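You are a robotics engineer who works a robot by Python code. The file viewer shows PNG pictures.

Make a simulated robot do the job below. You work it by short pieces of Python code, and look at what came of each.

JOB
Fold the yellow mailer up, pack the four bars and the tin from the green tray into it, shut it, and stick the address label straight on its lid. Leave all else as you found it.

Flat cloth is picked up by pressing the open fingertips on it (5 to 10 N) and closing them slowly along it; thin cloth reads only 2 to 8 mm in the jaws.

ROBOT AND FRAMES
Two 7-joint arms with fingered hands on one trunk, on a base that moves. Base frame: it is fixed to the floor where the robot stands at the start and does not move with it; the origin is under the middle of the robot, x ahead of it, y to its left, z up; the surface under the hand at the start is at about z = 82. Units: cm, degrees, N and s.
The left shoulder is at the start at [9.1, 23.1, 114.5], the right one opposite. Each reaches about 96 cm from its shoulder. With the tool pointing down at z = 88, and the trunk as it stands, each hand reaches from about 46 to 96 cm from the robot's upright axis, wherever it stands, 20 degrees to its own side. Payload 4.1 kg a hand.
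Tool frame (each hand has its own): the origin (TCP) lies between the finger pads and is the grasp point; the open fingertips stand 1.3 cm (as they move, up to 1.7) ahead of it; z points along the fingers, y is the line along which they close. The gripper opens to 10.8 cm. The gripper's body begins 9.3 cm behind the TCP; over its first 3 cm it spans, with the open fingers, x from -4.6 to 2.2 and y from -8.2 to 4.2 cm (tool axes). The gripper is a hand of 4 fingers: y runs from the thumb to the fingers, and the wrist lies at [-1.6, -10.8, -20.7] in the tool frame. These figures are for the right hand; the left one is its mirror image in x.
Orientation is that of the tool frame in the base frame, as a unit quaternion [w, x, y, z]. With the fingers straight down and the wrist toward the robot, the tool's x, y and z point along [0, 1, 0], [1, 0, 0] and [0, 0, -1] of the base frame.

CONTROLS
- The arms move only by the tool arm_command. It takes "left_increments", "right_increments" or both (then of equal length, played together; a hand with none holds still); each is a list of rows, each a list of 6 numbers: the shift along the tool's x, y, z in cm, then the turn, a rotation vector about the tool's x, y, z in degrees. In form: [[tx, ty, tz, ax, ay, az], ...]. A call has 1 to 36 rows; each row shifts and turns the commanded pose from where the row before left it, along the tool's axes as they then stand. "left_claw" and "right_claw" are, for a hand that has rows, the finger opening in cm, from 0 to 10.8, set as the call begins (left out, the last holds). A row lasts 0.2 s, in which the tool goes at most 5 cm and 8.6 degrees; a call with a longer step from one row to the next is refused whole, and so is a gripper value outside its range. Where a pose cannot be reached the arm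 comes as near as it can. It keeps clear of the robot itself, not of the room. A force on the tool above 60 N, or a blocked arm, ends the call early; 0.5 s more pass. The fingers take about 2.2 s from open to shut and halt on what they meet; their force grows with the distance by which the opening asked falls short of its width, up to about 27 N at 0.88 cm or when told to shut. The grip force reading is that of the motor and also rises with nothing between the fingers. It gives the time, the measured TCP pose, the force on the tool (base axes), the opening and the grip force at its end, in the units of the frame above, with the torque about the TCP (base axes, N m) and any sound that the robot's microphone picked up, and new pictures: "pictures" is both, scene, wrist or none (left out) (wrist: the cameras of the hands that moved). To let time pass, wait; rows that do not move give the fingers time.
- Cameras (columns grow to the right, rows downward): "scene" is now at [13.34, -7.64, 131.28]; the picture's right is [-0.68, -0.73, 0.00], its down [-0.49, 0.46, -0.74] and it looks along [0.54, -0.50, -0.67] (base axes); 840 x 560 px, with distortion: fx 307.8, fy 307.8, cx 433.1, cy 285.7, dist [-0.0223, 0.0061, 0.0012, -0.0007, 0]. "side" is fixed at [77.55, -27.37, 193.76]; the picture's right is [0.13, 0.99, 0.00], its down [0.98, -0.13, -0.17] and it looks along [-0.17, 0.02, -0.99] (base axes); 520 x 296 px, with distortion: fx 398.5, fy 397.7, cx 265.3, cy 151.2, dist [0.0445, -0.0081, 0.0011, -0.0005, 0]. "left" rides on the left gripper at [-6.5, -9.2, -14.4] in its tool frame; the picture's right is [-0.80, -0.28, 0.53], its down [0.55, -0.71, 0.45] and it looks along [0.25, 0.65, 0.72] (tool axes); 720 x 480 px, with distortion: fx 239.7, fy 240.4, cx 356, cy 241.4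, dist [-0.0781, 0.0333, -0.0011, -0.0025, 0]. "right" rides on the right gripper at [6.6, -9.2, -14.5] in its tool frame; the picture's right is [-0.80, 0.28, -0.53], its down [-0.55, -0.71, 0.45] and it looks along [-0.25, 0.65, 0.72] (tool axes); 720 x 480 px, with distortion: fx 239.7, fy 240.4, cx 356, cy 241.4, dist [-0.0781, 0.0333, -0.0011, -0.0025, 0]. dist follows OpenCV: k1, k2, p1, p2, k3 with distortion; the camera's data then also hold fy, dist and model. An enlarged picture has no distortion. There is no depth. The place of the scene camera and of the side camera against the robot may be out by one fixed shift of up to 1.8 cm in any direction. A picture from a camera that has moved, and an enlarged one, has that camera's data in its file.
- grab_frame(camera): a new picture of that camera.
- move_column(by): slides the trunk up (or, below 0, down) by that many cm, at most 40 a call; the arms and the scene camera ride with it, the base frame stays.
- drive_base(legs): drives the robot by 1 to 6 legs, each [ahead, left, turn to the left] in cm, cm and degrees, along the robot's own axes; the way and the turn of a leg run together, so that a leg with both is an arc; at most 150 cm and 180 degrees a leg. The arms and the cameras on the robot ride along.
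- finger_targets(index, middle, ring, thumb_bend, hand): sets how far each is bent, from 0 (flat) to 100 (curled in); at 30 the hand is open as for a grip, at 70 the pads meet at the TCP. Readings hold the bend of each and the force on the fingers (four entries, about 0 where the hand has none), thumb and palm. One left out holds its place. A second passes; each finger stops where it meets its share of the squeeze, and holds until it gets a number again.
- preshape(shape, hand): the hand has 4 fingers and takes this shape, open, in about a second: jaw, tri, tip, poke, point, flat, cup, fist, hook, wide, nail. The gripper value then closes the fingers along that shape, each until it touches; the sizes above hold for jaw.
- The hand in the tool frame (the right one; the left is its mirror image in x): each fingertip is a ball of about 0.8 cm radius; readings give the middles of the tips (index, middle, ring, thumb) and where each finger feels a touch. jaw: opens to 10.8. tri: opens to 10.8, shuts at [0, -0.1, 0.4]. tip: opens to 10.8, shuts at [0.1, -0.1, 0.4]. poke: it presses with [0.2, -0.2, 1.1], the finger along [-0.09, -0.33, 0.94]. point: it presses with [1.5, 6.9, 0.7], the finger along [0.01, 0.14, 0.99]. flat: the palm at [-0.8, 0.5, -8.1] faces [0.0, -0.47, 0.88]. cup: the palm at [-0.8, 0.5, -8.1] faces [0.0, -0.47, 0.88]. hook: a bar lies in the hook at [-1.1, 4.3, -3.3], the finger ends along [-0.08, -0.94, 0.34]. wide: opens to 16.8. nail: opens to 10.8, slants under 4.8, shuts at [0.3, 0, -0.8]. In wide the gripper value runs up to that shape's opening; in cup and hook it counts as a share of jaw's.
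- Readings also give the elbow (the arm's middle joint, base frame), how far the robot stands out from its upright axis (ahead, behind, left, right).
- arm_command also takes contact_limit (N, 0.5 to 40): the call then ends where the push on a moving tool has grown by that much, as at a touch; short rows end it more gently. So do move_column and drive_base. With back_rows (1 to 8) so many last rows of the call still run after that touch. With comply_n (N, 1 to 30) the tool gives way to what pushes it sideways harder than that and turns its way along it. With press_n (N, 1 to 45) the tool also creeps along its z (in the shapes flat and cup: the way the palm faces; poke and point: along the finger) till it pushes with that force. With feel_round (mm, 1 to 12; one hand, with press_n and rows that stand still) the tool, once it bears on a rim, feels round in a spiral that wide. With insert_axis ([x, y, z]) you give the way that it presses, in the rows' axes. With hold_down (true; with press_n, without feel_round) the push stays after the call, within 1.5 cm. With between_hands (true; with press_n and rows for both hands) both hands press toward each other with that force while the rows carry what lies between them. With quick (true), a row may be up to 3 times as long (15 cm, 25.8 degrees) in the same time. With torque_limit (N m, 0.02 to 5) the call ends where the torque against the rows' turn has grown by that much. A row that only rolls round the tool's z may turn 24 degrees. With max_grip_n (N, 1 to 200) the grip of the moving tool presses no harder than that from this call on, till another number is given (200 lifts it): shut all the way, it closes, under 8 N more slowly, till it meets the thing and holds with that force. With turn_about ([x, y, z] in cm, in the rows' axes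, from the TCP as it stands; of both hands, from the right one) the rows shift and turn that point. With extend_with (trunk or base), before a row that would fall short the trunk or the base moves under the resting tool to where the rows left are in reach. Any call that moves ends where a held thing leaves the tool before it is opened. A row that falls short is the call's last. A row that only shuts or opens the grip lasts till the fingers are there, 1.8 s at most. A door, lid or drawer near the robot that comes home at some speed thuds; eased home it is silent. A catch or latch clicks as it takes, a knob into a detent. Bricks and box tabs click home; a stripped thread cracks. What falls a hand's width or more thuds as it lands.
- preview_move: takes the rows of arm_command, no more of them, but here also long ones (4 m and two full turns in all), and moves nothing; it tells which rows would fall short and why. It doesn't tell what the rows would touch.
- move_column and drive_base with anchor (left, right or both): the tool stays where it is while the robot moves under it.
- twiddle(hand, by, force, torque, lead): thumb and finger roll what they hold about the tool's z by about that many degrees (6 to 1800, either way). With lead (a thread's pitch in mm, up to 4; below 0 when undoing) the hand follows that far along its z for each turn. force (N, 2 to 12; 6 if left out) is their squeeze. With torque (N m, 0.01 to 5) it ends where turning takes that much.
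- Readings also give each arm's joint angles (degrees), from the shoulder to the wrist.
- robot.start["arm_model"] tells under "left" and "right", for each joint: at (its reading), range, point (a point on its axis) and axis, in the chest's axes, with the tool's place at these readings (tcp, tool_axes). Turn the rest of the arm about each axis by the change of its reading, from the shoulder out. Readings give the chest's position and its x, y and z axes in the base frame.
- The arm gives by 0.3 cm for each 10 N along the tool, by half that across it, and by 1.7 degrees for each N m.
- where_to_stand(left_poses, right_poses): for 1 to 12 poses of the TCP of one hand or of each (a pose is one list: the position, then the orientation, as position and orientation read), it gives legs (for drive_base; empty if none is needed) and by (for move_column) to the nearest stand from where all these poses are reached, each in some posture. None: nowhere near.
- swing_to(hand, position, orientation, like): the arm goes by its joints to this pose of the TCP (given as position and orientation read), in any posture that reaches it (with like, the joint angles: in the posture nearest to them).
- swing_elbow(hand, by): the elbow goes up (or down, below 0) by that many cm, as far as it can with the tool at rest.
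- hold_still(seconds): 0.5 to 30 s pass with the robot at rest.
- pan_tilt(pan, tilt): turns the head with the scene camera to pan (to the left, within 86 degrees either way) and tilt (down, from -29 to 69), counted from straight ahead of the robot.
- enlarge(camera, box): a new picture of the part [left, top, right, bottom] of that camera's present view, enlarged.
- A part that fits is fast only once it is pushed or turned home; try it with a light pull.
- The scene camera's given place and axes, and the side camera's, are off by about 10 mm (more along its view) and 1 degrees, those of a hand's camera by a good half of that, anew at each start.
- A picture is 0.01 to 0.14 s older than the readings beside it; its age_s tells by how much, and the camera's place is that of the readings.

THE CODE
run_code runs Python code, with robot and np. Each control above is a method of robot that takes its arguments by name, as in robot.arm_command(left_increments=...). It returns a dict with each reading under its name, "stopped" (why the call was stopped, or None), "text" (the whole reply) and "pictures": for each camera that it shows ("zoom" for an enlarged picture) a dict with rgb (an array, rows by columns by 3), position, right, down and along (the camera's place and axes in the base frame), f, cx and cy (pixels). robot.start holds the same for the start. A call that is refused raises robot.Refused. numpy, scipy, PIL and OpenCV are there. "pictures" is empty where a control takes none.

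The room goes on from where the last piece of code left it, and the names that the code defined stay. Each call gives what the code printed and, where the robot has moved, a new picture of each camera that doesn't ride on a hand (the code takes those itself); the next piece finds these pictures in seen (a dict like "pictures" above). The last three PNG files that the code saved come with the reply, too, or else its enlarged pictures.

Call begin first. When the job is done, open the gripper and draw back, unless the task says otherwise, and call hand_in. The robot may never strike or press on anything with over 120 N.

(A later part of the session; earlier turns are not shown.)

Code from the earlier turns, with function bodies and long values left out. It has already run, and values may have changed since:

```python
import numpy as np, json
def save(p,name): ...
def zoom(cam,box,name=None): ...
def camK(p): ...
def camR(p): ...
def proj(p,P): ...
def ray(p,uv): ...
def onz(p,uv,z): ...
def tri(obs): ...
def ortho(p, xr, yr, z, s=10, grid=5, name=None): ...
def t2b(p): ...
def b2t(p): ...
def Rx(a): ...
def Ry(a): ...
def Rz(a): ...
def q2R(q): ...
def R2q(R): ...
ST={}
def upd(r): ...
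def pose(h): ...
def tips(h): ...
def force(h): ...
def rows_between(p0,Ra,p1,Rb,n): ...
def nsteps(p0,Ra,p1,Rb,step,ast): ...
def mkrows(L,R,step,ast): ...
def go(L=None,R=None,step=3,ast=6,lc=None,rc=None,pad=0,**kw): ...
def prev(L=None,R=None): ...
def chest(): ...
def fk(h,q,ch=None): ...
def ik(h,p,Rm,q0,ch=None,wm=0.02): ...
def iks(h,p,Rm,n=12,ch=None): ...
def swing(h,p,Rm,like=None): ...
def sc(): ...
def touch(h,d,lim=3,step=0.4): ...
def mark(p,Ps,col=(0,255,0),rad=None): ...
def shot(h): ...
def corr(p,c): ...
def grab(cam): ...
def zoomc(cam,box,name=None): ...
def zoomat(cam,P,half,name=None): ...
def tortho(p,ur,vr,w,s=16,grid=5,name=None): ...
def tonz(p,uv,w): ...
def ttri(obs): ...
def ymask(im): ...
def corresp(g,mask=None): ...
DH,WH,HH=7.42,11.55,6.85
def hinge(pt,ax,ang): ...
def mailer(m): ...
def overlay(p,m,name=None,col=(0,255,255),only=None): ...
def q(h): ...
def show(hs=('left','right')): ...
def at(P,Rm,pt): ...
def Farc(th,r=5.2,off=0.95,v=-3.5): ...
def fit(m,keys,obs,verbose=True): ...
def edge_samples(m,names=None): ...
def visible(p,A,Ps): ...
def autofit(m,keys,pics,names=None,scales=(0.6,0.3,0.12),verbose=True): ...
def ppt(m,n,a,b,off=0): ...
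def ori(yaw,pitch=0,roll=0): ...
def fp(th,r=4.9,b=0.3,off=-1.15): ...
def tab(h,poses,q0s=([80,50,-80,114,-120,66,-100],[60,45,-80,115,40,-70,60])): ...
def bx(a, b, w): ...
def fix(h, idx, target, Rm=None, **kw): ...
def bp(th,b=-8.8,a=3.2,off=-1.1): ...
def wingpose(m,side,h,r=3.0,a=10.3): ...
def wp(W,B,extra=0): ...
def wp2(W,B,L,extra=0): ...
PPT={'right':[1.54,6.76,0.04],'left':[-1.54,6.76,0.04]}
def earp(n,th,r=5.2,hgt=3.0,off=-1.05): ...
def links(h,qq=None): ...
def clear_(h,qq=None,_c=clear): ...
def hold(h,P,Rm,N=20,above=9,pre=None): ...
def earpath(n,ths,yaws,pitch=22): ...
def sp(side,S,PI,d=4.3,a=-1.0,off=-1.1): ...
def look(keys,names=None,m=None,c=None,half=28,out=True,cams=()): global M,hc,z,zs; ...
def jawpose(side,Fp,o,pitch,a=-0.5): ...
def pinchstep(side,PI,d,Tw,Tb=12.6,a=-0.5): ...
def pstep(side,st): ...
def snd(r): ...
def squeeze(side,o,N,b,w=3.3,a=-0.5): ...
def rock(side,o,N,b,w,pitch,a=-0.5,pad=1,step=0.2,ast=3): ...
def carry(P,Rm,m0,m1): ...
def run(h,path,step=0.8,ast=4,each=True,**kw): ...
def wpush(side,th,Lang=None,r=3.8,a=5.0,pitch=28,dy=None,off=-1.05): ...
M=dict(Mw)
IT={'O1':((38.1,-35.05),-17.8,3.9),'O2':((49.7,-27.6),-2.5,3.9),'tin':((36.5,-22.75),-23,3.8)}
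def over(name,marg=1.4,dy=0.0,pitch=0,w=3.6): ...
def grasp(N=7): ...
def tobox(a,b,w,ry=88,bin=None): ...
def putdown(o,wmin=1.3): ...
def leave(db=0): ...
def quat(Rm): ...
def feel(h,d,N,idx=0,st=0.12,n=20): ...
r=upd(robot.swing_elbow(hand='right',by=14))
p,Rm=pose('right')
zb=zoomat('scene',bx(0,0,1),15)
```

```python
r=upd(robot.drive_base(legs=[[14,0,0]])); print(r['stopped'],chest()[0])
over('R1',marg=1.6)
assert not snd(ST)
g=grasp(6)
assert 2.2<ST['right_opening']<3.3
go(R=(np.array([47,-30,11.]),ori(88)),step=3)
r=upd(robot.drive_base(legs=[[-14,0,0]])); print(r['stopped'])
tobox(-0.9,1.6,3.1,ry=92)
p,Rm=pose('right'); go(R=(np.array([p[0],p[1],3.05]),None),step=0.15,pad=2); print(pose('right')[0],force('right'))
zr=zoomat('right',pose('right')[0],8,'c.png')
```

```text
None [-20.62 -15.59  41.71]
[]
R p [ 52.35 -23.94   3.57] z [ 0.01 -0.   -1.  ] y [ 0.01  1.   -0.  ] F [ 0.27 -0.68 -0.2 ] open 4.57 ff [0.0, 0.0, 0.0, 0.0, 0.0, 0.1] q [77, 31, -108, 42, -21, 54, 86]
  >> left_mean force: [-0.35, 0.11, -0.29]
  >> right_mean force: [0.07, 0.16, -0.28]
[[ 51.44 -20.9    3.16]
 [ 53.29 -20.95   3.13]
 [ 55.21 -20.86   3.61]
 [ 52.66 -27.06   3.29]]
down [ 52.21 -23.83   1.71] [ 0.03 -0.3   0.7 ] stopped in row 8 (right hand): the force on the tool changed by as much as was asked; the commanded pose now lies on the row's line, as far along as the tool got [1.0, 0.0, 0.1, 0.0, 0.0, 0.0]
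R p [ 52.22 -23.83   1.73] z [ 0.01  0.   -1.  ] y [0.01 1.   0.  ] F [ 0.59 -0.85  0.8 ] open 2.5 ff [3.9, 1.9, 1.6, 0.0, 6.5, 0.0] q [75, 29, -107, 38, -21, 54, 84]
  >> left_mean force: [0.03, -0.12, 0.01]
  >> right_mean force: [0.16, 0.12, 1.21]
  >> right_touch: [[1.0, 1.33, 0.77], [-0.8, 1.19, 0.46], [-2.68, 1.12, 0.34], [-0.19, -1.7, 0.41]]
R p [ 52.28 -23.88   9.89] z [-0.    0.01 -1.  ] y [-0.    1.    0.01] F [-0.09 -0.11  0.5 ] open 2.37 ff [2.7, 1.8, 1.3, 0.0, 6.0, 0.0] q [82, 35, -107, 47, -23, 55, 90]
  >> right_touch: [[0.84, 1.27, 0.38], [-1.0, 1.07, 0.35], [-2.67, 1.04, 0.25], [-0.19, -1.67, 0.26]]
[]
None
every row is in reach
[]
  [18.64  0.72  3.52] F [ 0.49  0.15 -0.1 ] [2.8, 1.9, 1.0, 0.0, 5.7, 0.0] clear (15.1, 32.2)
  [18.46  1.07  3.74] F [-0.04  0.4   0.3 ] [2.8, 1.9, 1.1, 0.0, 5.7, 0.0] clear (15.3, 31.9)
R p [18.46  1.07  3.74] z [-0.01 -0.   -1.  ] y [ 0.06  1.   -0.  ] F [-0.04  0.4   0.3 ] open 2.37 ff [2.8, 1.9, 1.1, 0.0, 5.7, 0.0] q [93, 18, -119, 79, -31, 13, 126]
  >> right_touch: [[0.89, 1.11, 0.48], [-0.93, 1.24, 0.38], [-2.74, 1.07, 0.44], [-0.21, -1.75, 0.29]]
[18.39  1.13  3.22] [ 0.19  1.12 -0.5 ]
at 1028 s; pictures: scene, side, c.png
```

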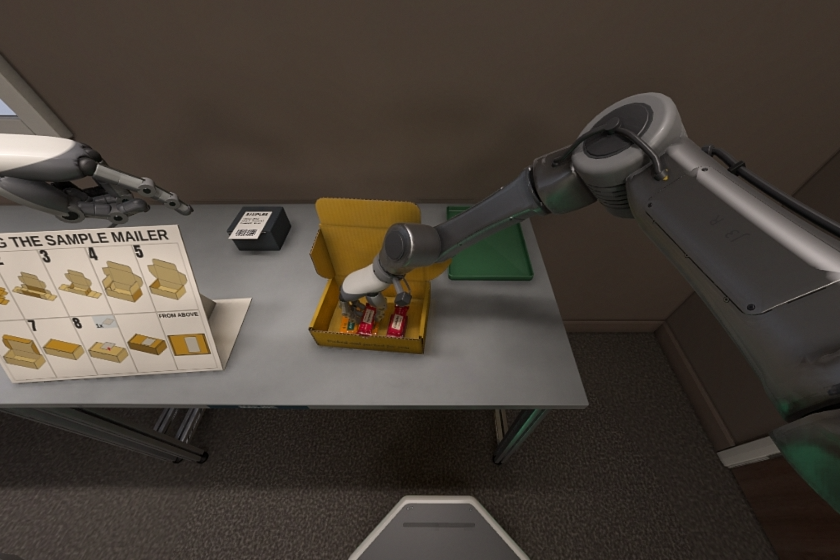

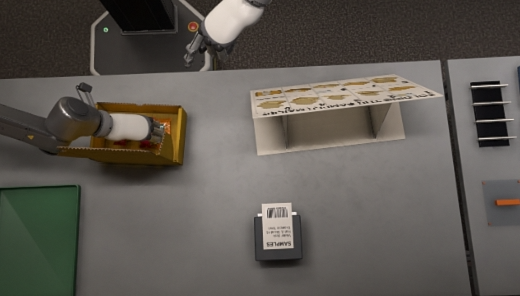

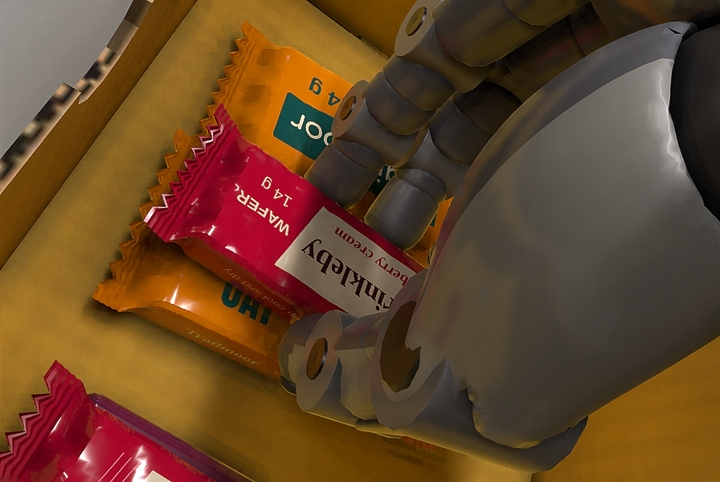

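```python
p,Rm=pose('right'); go(R=(p+[0,0,-0.17],None),step=0.1,pad=1); print(force('right'))
go(R=(None,None),rc=3.5,pad=3)
p,Rm=pose('right'); go(R=[(p+[0,0,2.0],None),(p+[-2,-1,6],ori(82)),(p+[-4,-3,10],ori(80)),(np.array([12,-26,16.]),ori(80))],step=1.5)
r=upd(robot.drive_base(legs=[[-14,0,0]])); print(r['stopped'],chest()[0])
look(['u','v','yaw','L','Wl','Wr'],m=dict(u=19.7,v=-0.8,yaw=-6.5),half=24); show()
```

```text
[0.15 0.52 2.2 ]
None [-48.64 -15.5   41.8 ]
{'u': 19.61, 'v': -0.76, 'yaw': -5.03, 'L': 4.94, 'Wl': 85.21, 'Wr': 1.44}
L p [-3.8  24.99 34.74] z [ 0.11 -0.13 -0.99] y [ 0.63 -0.76  0.17] F [ 0.05 -0.5  -0.1 ] open 0.02 ff [0.0, 0.0, 0.1, 0.0, 0.1, 0.0] q [85, 119, -94, 114, -35, 47, 120]
R p [ -1.69 -25.97  15.84] z [-0.  0. -1.] y [ 0.17  0.99 -0.  ] F [-0.54 -0.66 -0.5 ] open 3.46 ff [0.1, 0.0, 0.0, 0.0, 0.0, 0.1] q [103, 63, -127, 118, -43, 13, 125]
at 1038 s; pictures: scene, side, a.png, b.png
```

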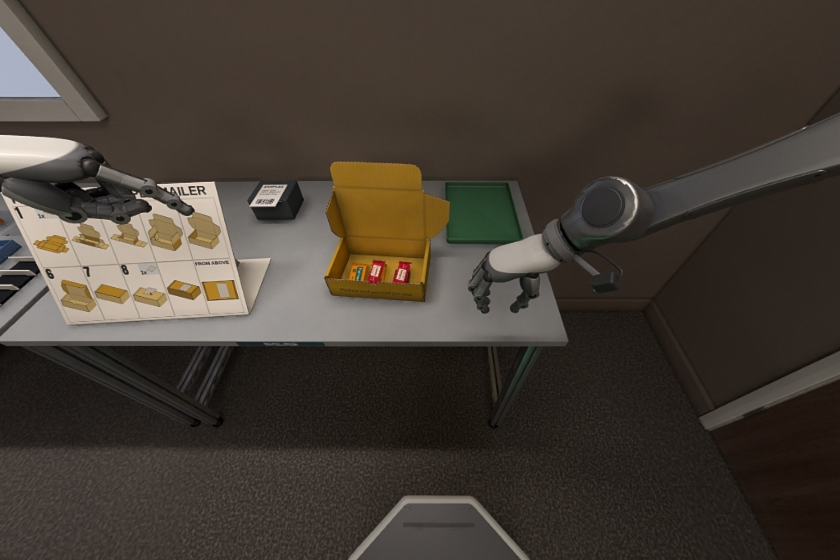

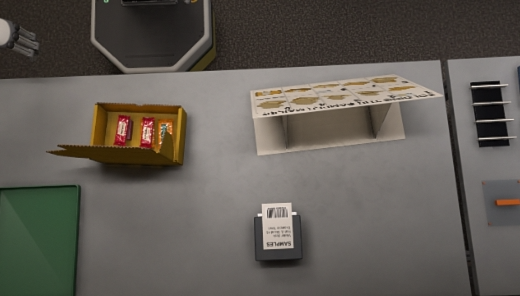

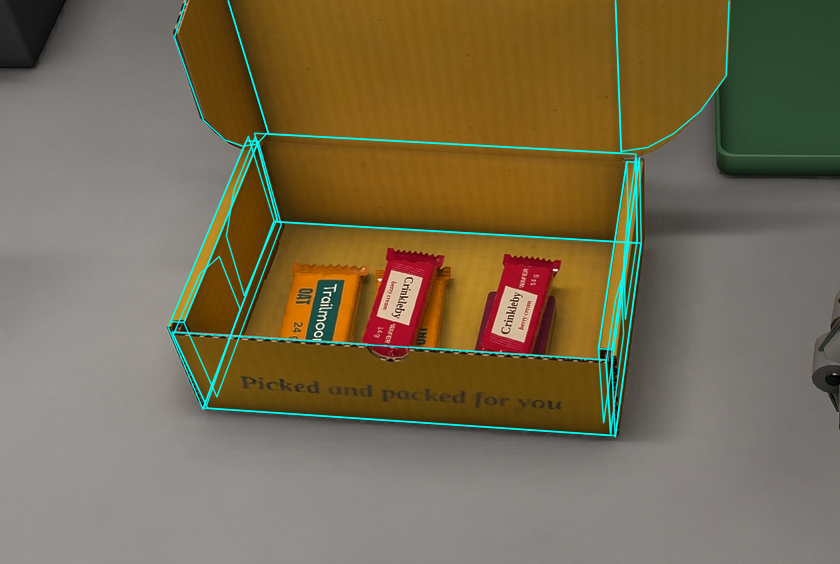

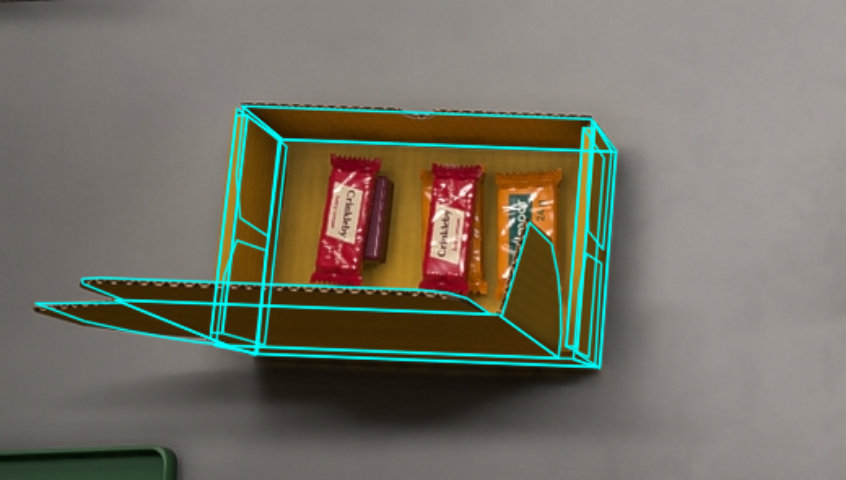

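```python
Rm=ori(M['yaw']+90); P=bx(-3.0,-11.2,5.2)
m1=dict(M,u=17,v=-6,yaw=-35)
print(prev(R=[(P+[0,0,7],Rm),(P,Rm),carry(P,Rm,M,m1)]).split('\n')[0])
go(R=(P+[-2,-2,7],Rm),step=3,rc=3.2)
run('right',[(P+[0,0,4],Rm),(P,Rm)],step=1.2)
go(R=(None,None),rc=0,pad=6,max_grip_n=22); show('right')
P,Rm=pose('right'); P=P+[0,0,0.05]
mm={k:(M[k]+m1[k])/2 for k in ('u','v','yaw')}
run('right',[carry(P,Rm,M,mm),carry(P,Rm,M,m1)],step=0.8,ast=2.5)
M.update(u=17,v=-6,yaw=-35)
look(['u','v','yaw'],half=24)
upd(robot.preshape(shape='jaw',hand='left')); go(L=(None,None),lc=3,pad=6,max_grip_n=24)
Pl=ppt(M,'F',-DH-5.3,0,-0.12)
print(prev(L=[(Pl+[0,0,8],ori(M['yaw'])),(Pl,ori(M['yaw']))]))
```

```text
every row is in reach
  [ 15.79 -11.31   9.19] F [-0.11  0.09 -0.3 ] [0.0, 0.1, 0.0, 0.1, 0.1, 0.0] clear (20.7, 44.8)
  [ 15.63 -11.76   5.29] F [ 0.41 -0.06  1.1 ] [0.0, 0.0, 0.0, 0.1, 0.0, 0.1] clear (16.8, 45.0)
R p [ 15.68 -11.75   5.12] z [ 0. -0. -1.] y [ 0.09  1.   -0.  ] F [-0.35  0.47 -0.5 ] open 0.49 ff [12.5, 5.5, 3.3, 0.0, 20.8, 0.1] q [85, 31, -112, 68, -28, 30, 108]
  >> left_mean force: [-0.06, 0.04, 0.05]
  >> right_mean force: [0.01, 0.17, 0.03]
  >> right_touch: [[0.9, 0.51, 0.45], [-0.92, 0.38, 0.37], [-2.65, 0.34, -0.03], [-0.02, -0.47, 0.35]]
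  [ 11.49 -13.02   5.12] F [-0.16 -0.42 -0.8 ] [11.0, 6.2, 3.2, 0.0, 20.2, 0.0] clear (16.6, 46.8)
  [  8.14 -13.55   5.29] F [-0.33  0.27  0.6 ] [10.2, 6.6, 3.2, 0.1, 20.1, 0.1] clear (16.6, 47.6)
{'u': 17.37, 'v': -6.13, 'yaw': -37.46}
every row is in reach
left fingertips at the last pose, as now bent (base frame): [[42.1, -59.4, 87.0], [43.3, -58.1, 87.0], [44.6, -56.8, 87.4], [39.2, -55.5, 87.1]]
at 1053 s; pictures: scene, side, a.png, b.png
```

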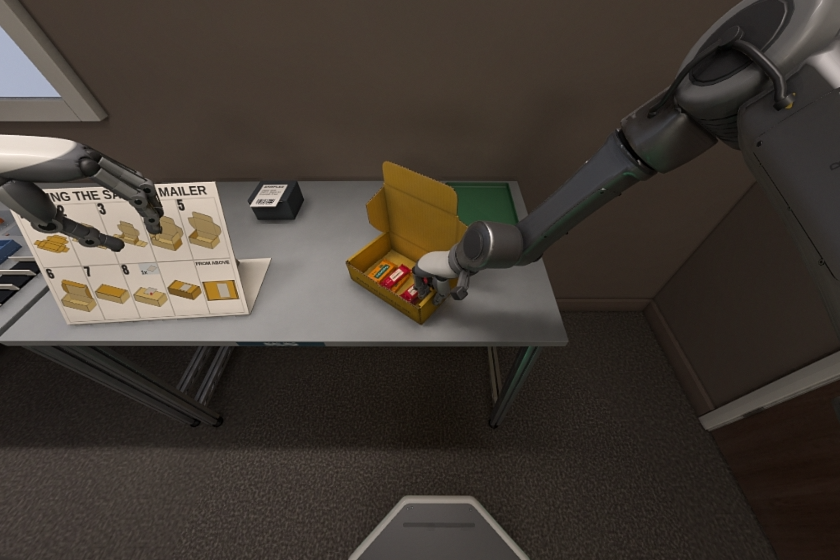

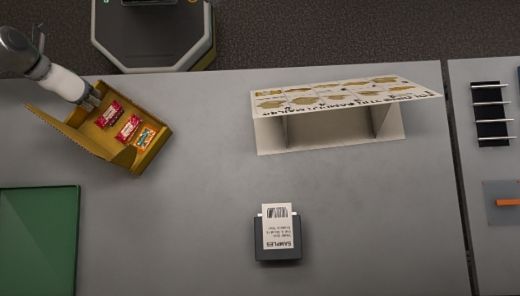

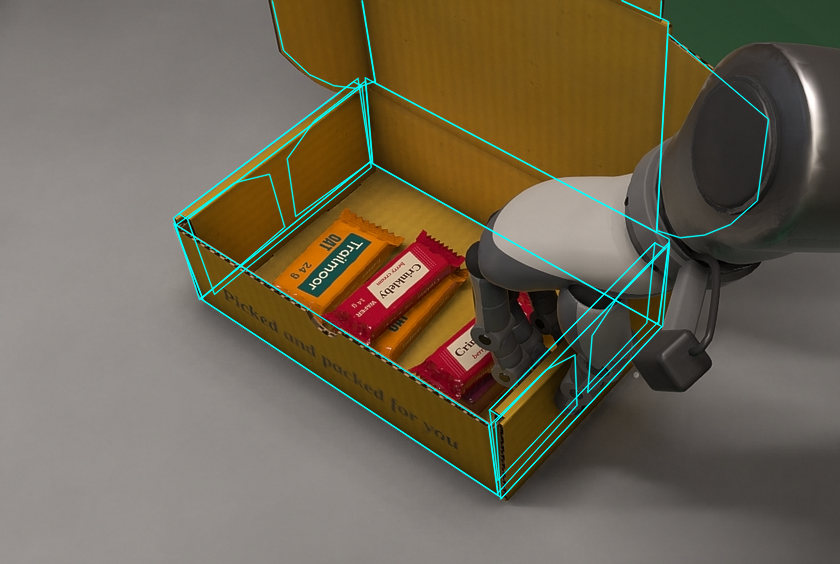

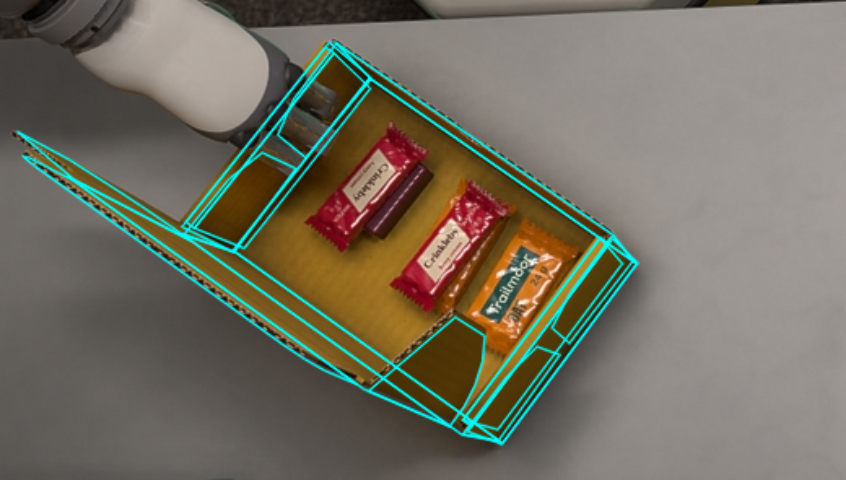

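```python
go(R=(None,None),rc=3.2,pad=4)
p,Rm=pose('right'); run('right',[(p+[0,0,6],Rm),(bx(-1,-24,15),ori(M['yaw']+100,15))],step=2)
upd(robot.preshape(shape='point',hand='right'))
look(['u','v','yaw','L','Wl','Wr'],half=24,out=False)
Pl=ppt(M,'F',-DH-5.0,-4.5,-0.12); Rl=ori(M['yaw'])
run('left',[(Pl+[-4,8,14],Rl),(Pl+[0,0,5],Rl),(Pl,Rl)],step=2)
go(L=(None,None),lc=0,pad=6,max_grip_n=26); show('left')
go(L=(None,None),pad=5,press_n=10,hold_down=True); show('left')
look(['u','v','yaw'],half=24,cams=('left',))
```

```text
[  8.13 -13.56  11.26] F [0.47 0.35 0.  ] [0.0, 0.0, 0.0, 0.0, 0.0, 0.0] clear (22.8, 48.5)
  [  2.04 -24.51  14.94] F [0.31 0.94 0.  ] [0.0, 0.1, 0.0, 0.1, 0.0, 0.1] clear (23.1, 64.6)
{'u': 17.18, 'v': -6.45, 'yaw': -36.76, 'L': 5.83, 'Wl': 85.2, 'Wr': 1.74}
  [ 4.46  2.72 19.2 ] F [-0.01  0.1   0.9 ] [0.0, 0.0, 0.0, 0.0, 0.1, 0.0] clear (30.6, 28.1)
  [ 4.67  2.21 18.69] F [ 0.82 -0.12  0.3 ] [0.0, 0.0, 0.1, 0.0, 0.0, 0.0] clear (30.1, 28.2)
  !! ['left hand out of reach, approached as far as the arm can: row 1 (row 1: joint 1, 2 at its end (1 is at the shoulder); short by 1.0 cm and 0.0 degrees)']
HALT
L p [ 4.67  2.22 18.68] z [ 0. -0. -1.] y [ 0.8  -0.59  0.  ] F [-0.33  0.27 -0.2 ] open 0.0 ff [0.0, 0.1, 0.0, 0.0, 0.1, 0.0] q [-66, 146, 44, 128, 31, -20, 85]
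  >> left_mean force: [-0.12, 0.01, -0.07]
  >> right_mean force: [0.08, 0.08, -0.06]
L p [ 4.57  2.24 18.49] z [ 0. -0. -1.] y [ 0.8 -0.6  0. ] F [ 0.24 -0.38  0.1 ] open 0.0 ff [0.0, 0.1, 0.0, 0.0, 0.0, 0.0] q [-66, 146, 44, 128, 31, -20, 85]
  >> left_still pressing with: 10
  >> left hand out of reach, approached as far as the arm can: row 1 (row 1: joint 1, 2 at its end (1 is at the shoulder); short by 0.0 cm and 0.0 degrees)
{'u': 17.09, 'v': -6.55, 'yaw': -37.06}
at 1070 s; pictures: scene, side, a.png, b.png
```

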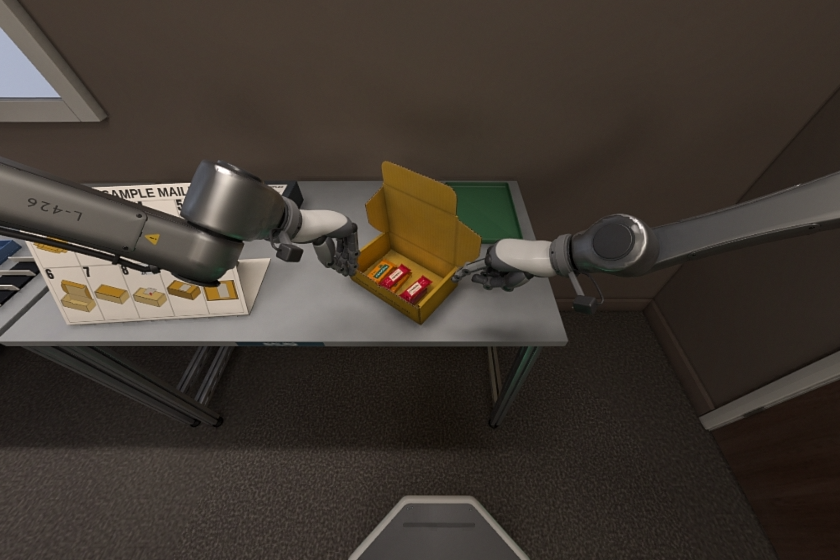

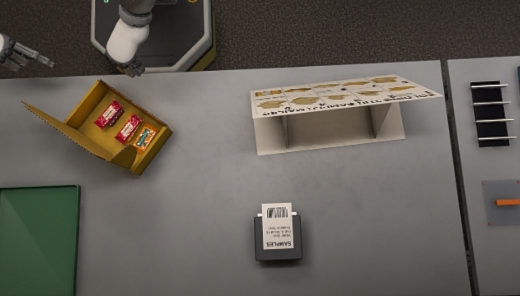

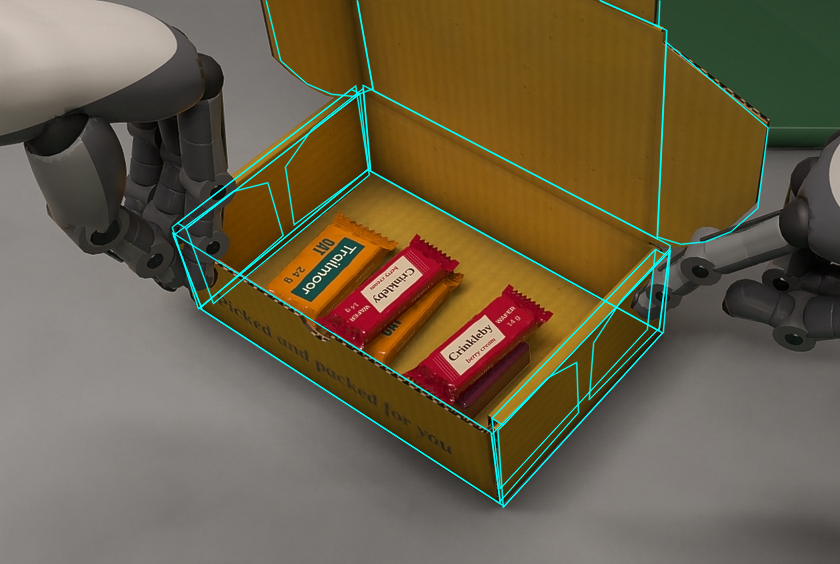

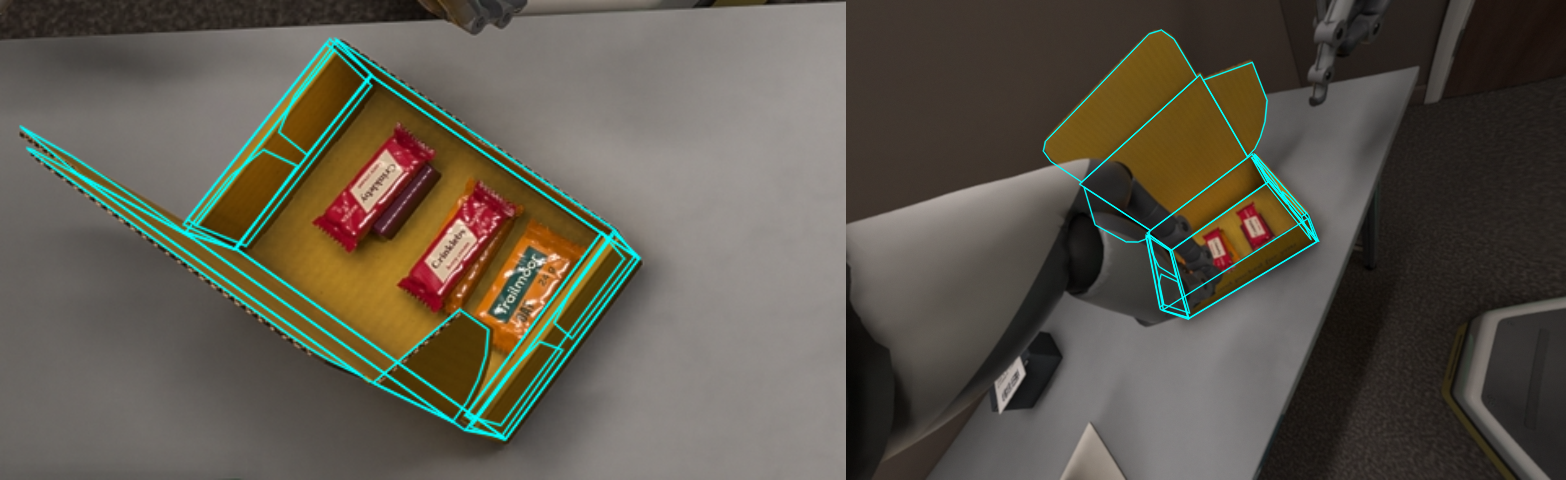

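```python
def must(*a,**k):
    if not run(*a,**k): raise RuntimeError('halted')
r=go(L=(None,None),lc=3,pad=1)
p,Rm=pose('left'); print(b2t(ST['left_elbow']),chest()[0])
for s in iks('left',p,Rm,n=30): print(s.round(0), fk('left',s)[2][3].round(0))
print('target')
for s in iks('left',Pl,Rl,n=30): print(s.round(0), fk('left',s)[2][3].round(0))
q0=np.array(ST['left_joint angles']); q1,e=ik('left',p+[0,0,6],Rm,np.array([110,72,-142,127,12,-5,79.])); print(q1,e)
for t in np.linspace(0,1,9):
    f=fk('left',q0+(q1-q0)*t); print(round(t,2),f[0].round(0),f[2][3].round(0))
```

```text
[-19.99  32.64  59.21] [-49.07 -15.78  41.78]
[-66. 147.  43. 127.  31. -20.  86.] [-19.  32.  59.]
[  29.   24.    5.  118. -135.  108.  172.] [-20.  22.  13.]
[  87.   75.  -92.  117. -105.   38. -147.] [-17.  38.  51.]
[ 50.  69. -55. 137.  53. -63.  45.] [-20.  40.  36.]
[ 36.  56. -35. 136.  53. -80.  35.] [-21.  37.  26.]
[  88.   77. -106.  136.   42.  -39.   66.] [-18.  38.  52.]
[ 128.  -16.  147.  117.  -62.  -77. -115.] [-13. -17.  57.]
target
[  22.   14.   -5.  106. -149.   89.  165.] [-24.  16.   8.]
[  81.   55. -114.  118.   19.  -36.   87.] [-9. 30. 44.]
[  80.   54.  -96.  104. -126.   35. -129.] [-8. 29. 43.]
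[ 38.  45. -56. 120.  35. -67.  38.] [-18.  31.  21.]
[ 24.  25. -33. 118.  29. -84.  16.] [-23.  22.  11.]
[ 50.  52. -72. 120.  34. -57.  51.] [-15.  33.  28.]
[ 76.58  78.76 -77.94 138.6   60.97 -51.84  52.39] 0.004974218507323081
0.0 [ 4.  2. 19.] [-20.  33.  59.]
0.12 [ 7. 13. 25.] [-27.  36.  63.]
0.25 [ 7. 22. 29.] [-33.  39.  63.]
0.38 [ 6. 27. 31.] [-38.  42.  60.]
0.5 [ 6. 28. 30.] [-39.  44.  56.]
0.62 [ 6. 25. 28.] [-38.  46.  51.]
0.75 [ 7. 18. 26.] [-33.  45.  47.]
0.88 [ 6.  9. 25.] [-26.  44.  46.]
1.0 [ 5.  2. 24.] [-20.  40.  49.]
at 1072 s; pictures: scene, side
```

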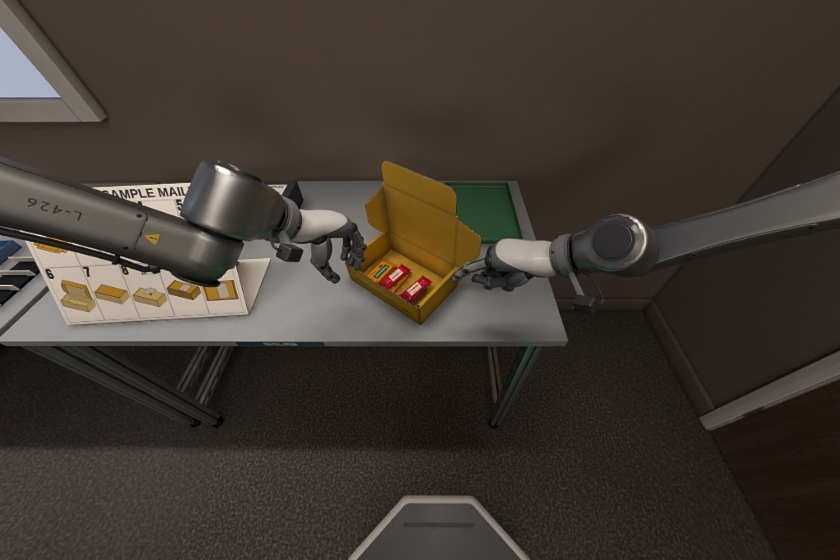

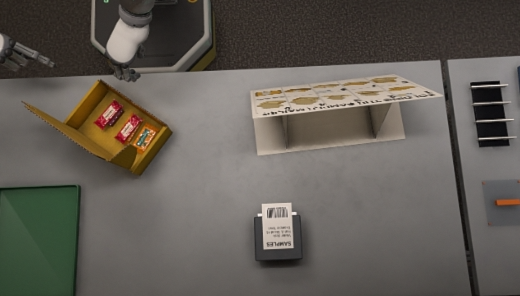

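```python
r=upd(robot.drive_base(legs=[[-16,0,0]])); print(r['stopped'],chest()[0])
p,Rm=pose('left')
try:
    r=swing('left',p+[4,10,3],ori(-45),like=[100,72,-122,128,25,-15,80]); print(r['stopped'])
except robot.Refused as e: print(e)
show('left'); print(b2t(ST['left_elbow']))
```

```text
None [-65.29 -15.66  41.83]
None
L p [-7.77 12.38 21.8 ] z [-0. -0. -1.] y [ 0.71 -0.71  0.  ] F [-0.35  0.47 -0.8 ] open 2.93 ff [0.0, 0.0, 0.0, 0.0, 0.0, 0.0] q [77, 87, -83, 127, 82, -38, 17]
[-40.73  42.    50.64]
at 1079 s; pictures: scene, side
```

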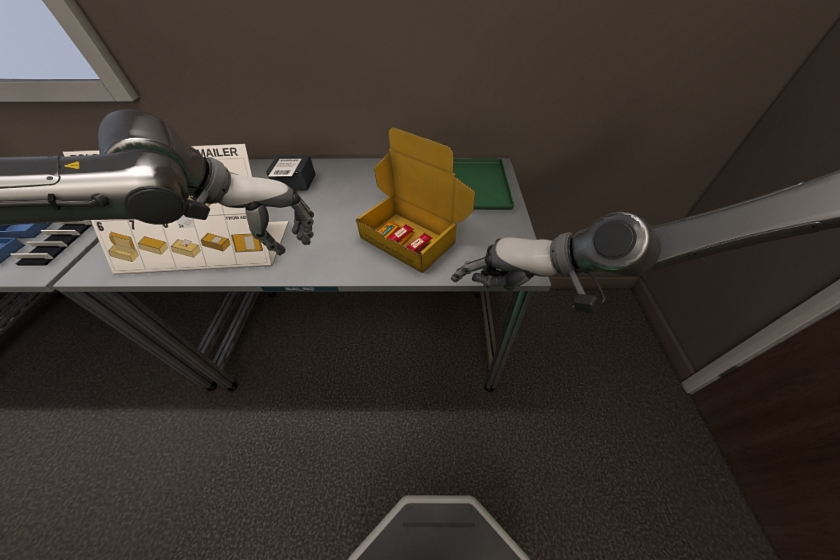

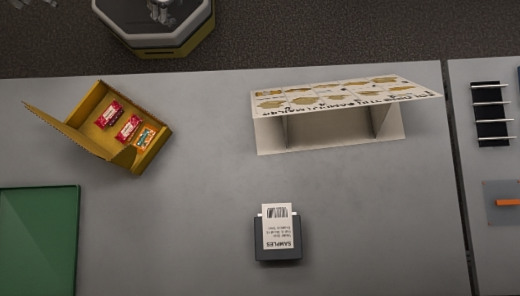

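```python
r=upd(robot.drive_base(legs=[[10,0,0]])); print(r['stopped'],chest()[0])
look(['u','v','yaw'],half=24,out=False)
Pl=ppt(M,'F',-DH-5.0,-4.5,-0.12); Rl=ori(M['yaw'])
must('left',[(Pl+[-2,4,10],Rl),(Pl+[0,0,4],Rl),(Pl,Rl)],step=2)
go(L=(None,None),lc=0,pad=6,max_grip_n=26); show('left')
assert ST['left_finger forces'][4]>8
go(L=(None,None),pad=5,press_n=10,hold_down=True); show('left')
look(['u','v','yaw'],half=24,cams=('left',))
```

```text
None [-54.72 -15.47  41.64]
{'u': 17.16, 'v': -6.47, 'yaw': -36.84}
  [ 6.25 -1.57 15.11] F [-0.2   0.99 -0.6 ] [0.1, 0.1, 0.1, 0.1, 0.1, 0.0] clear (26.6, 28.7)
  [ 8.29 -5.18  9.26] F [-0.83 -0.79 -0.6 ] [0.0, 0.0, 0.1, 0.0, 0.0, 0.0] clear (20.8, 27.1)
  [ 8.16 -5.39  5.26] F [-0.23  0.28  0.1 ] [0.0, 0.0, 0.1, 0.0, 0.0, 0.0] clear (16.7, 25.8)
L p [ 8.15 -5.43  5.25] z [ 0.  0. -1.] y [ 0.8 -0.6  0. ] F [-0.3  -1.03  0.1 ] open 0.0 ff [13.9, 5.8, 4.4, 0.1, 24.4, 0.0] q [64, 53, -86, 111, 39, -44, 55]
  >> left_mean force: [-0.02, -0.1, 0.04]
  >> left_touch: [[-0.73, 0.05, 0.41], [0.87, 0.0, 0.33], [2.72, -0.05, 0.07], [-0.09, -0.3, 0.32]]
  >> right_mean force: [0.0, 0.12, -0.22]
L p [ 8.25 -5.53  5.06] z [ 0.  0. -1.] y [ 0.8 -0.6  0. ] F [-1.74  0.33  9.  ] open 0.0 ff [14.9, 5.2, 4.2, 0.0, 26.1, 0.0] q [64, 52, -86, 110, 38, -44, 55]
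  >> left_mean force: [-2.02, 1.17, 8.98]
  >> left_still pressing with: 10
  >> left_touch: [[-0.79, -0.01, 0.5], [1.02, -0.08, 0.41], [2.66, -0.11, -0.01], [-0.06, -0.41, 0.23]]
  >> right_mean force: [0.27, -0.19, -0.04]
{'u': 16.98, 'v': -6.31, 'yaw': -36.37}
at 1090 s; pictures: scene, side, a.png, b.png
```

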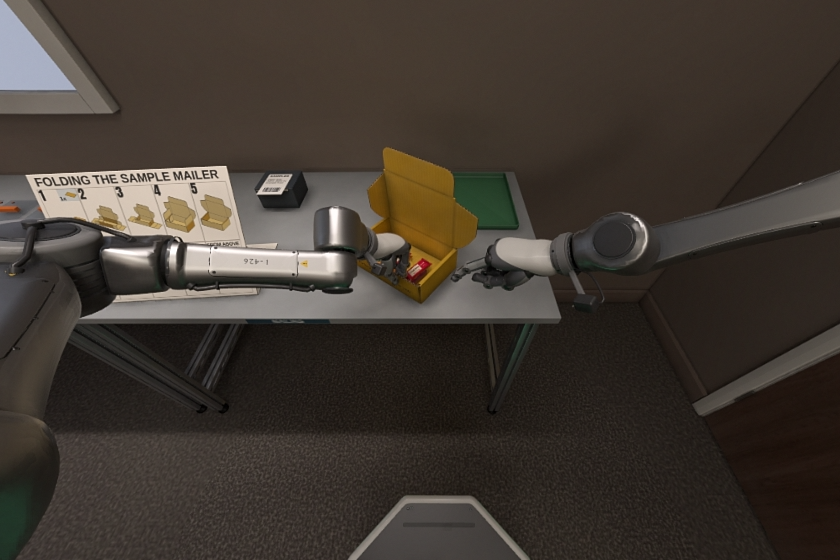

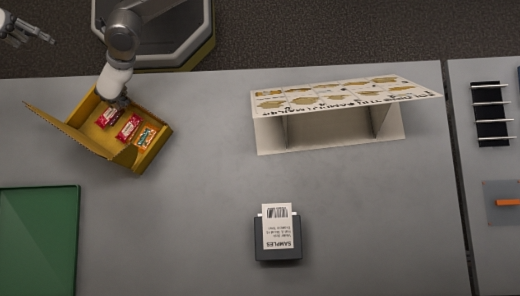

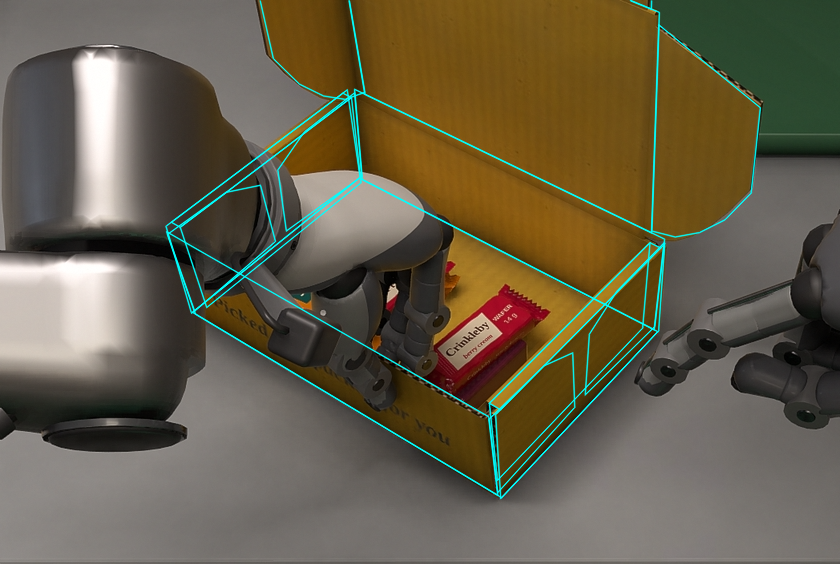

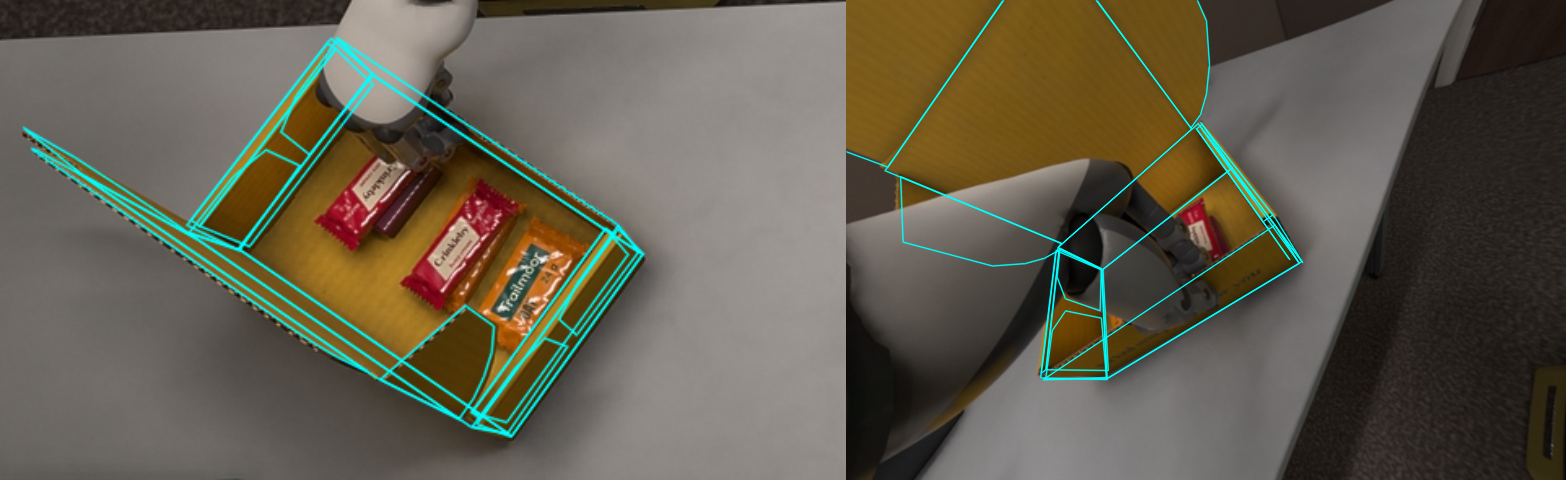

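```python
Mw=dict(M); L0=M['L']
w0=wpush('r',-25,Lang=0)
Rb=Rz(M['yaw']); out=Rb@np.array([0,-5,1.])
must('right',[(w0[0]+out+Rb@np.array([-6,0,4.]),w0[1]),(w0[0]+out,w0[1]),w0],step=2,ast=6)
must('right',[wpush('r',t,Lang=l-L0,a=4.8) for t,l in ((0,6),(15,11),(30,14),(50,15))],step=0.6,ast=4)
look(['L','Wr'],m=dict(L=20,Wr=42),names=['L','T','Wl','Wr'],out=False); M=dict(Mw)
must('right',[wpush('r',t,Lang=l-L0) for t,l in ((65,15),(80,12),(95,7),(110,2))],step=0.6,ast=4)
look(['L','Wr'],m=dict(L=9,Wr=115),cams=('left','right'),names=['L','T','Wl','Wr']); M=dict(Mw)
```

```text
[  9.05 -29.77  14.04] F [-0.01  0.1  -0.6 ] [0.1, 0.0, 0.0, 0.1, 0.0, 0.0] clear (17.4, 70.6)
  [ 13.69 -33.37   9.91] F [-0.54  0.35  0.2 ] [0.0, 0.0, 0.0, 0.0, 0.0, 0.0] clear (15.1, 73.4)
  [ 16.95 -29.32   9.03] F [0.05 0.51 0.9 ] [0.0, 0.0, 0.1, 0.1, 0.0, 0.0] clear (12.4, 69.0)
  [ 15.11 -29.17   8.85] F [-0.72  0.13  0.  ] [0.0, 0.0, 0.0, 0.1, 0.0, 0.0] clear (12.1, 68.9)
  [ 13.47 -28.42   8.6 ] F [ 0.38  0.24 -0.7 ] [0.9, 0.1, 0.0, 0.0, 0.1, 0.0] clear (11.4, 68.2)
  [ 11.97 -27.37   8.49] F [ 1.91 -1.02  0.2 ] [1.9, 0.1, 0.0, 0.0, 0.1, 0.0] clear (11.0, 67.1)
  [ 10.67 -26.16   8.19] F [ 1.42 -3.17  0.5 ] [2.9, 0.0, 0.1, 0.1, 0.1, 0.0] clear (10.2, 65.6)
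{'L': 14.86, 'Wr': 44.38}
  [  9.84 -24.83   8.15] F [-0.04 -2.62  0.2 ] [2.9, 0.0, 0.0, 0.0, 0.0, 0.0] clear (10.4, 64.0)
  [  9.96 -23.45   8.29] F [-0.8  -2.09  1.2 ] [2.7, 0.0, 0.0, 0.0, 0.0, 0.0] clear (10.8, 62.4)
  [  9.98 -22.78   8.78] F [-0.53 -2.77 -0.4 ] [2.3, 0.0, 0.0, 0.0, 0.1, 0.0] clear (11.4, 61.2)
  [ 10.55 -21.84   8.92] F [-1.43 -1.75 -0.9 ] [1.8, 0.0, 0.1, 0.0, 0.0, 0.0] clear (11.8, 59.9)
{'L': 6.65, 'Wr': 114.03}
at 1105 s; pictures: scene, side, a.png, b.png
```

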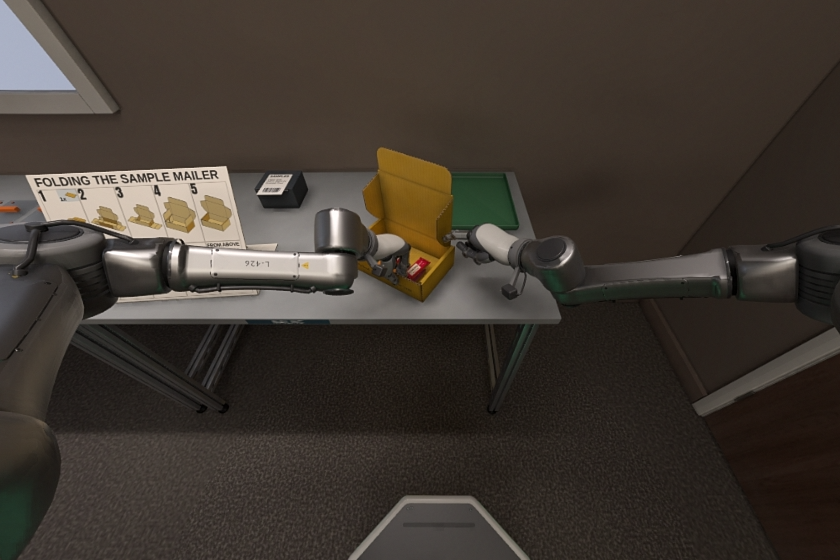

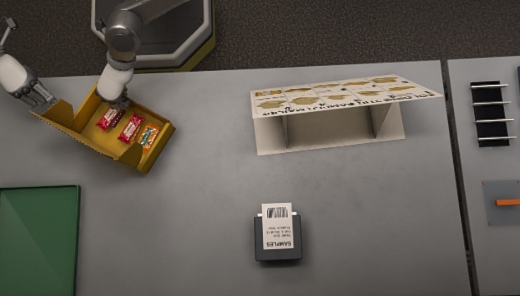

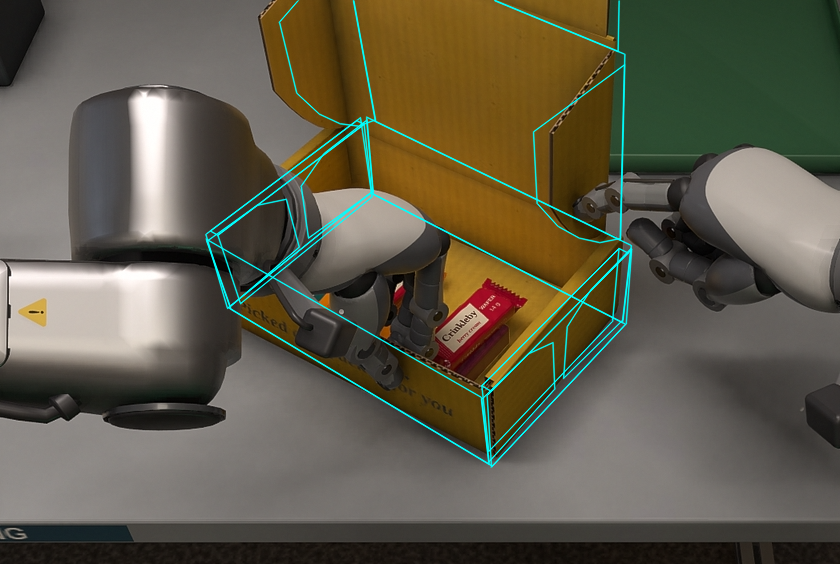

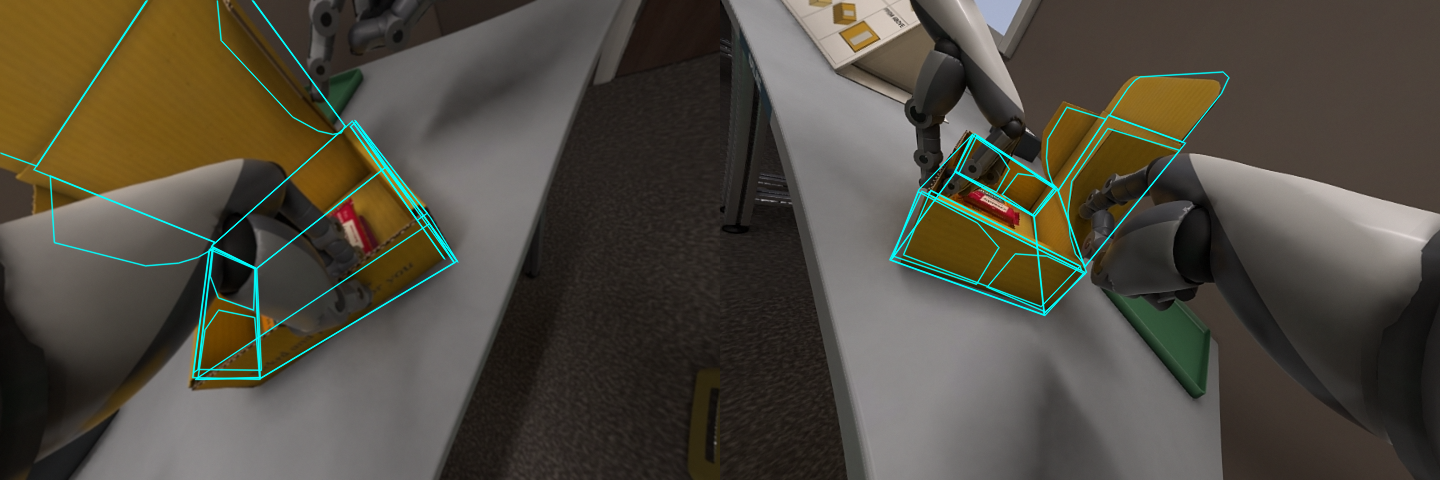

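```python
go(L=(None,None),pad=5,press_n=20,hold_down=True); show()
Pp=bx(-7.5,-4.5,0)
best=None
m=dict(M); dy=3.5; c=np.array([M['u'],M['v'],0]); c=Pp+Rz(dy)@(c-Pp); m.update(u=c[0],v=c[1],yaw=M['yaw']+dy,L=6,Wr=97)
look(['u','v','yaw','L','Wr'],m=m,cams=('left','right'))
```

```text
L p [ 8.56 -5.37  4.73] z [ 0.01 -0.   -1.  ] y [ 0.8  -0.59  0.01] F [ 1.31  3.95 19.4 ] open 0.0 ff [22.5, 6.9, 1.0, 0.1, 30.2, 0.1] q [63, 52, -85, 110, 37, -44, 56]
R p [ 10.5  -21.83   8.96] z [ 0.37  0.3  -0.88] y [0.68 0.56 0.47] F [-0.57 -1.36 -0.5 ] open 0.0 ff [1.7, 0.0, 0.1, 0.0, 0.0, 0.1] q [64, 54, -95, 102, -28, -25, 112]
  >> left_mean force: [1.75, 3.39, 18.41]
  >> left_still pressing with: 20
  >> left_touch: [[-1.01, 0.08, 0.47], [1.04, 0.05, 0.28], [2.78, -0.21, -0.04], [-0.12, -0.33, 0.24]]
  >> right_mean force: [-0.95, -1.58, -0.55]
  >> right_touch: [[2.0, 7.46, 0.59], -, -, -]
{'u': 17.19, 'v': -5.68, 'yaw': -32.0, 'L': 5.36, 'Wr': 98.26}
at 1106 s; pictures: scene, side, a.png, b.png
```

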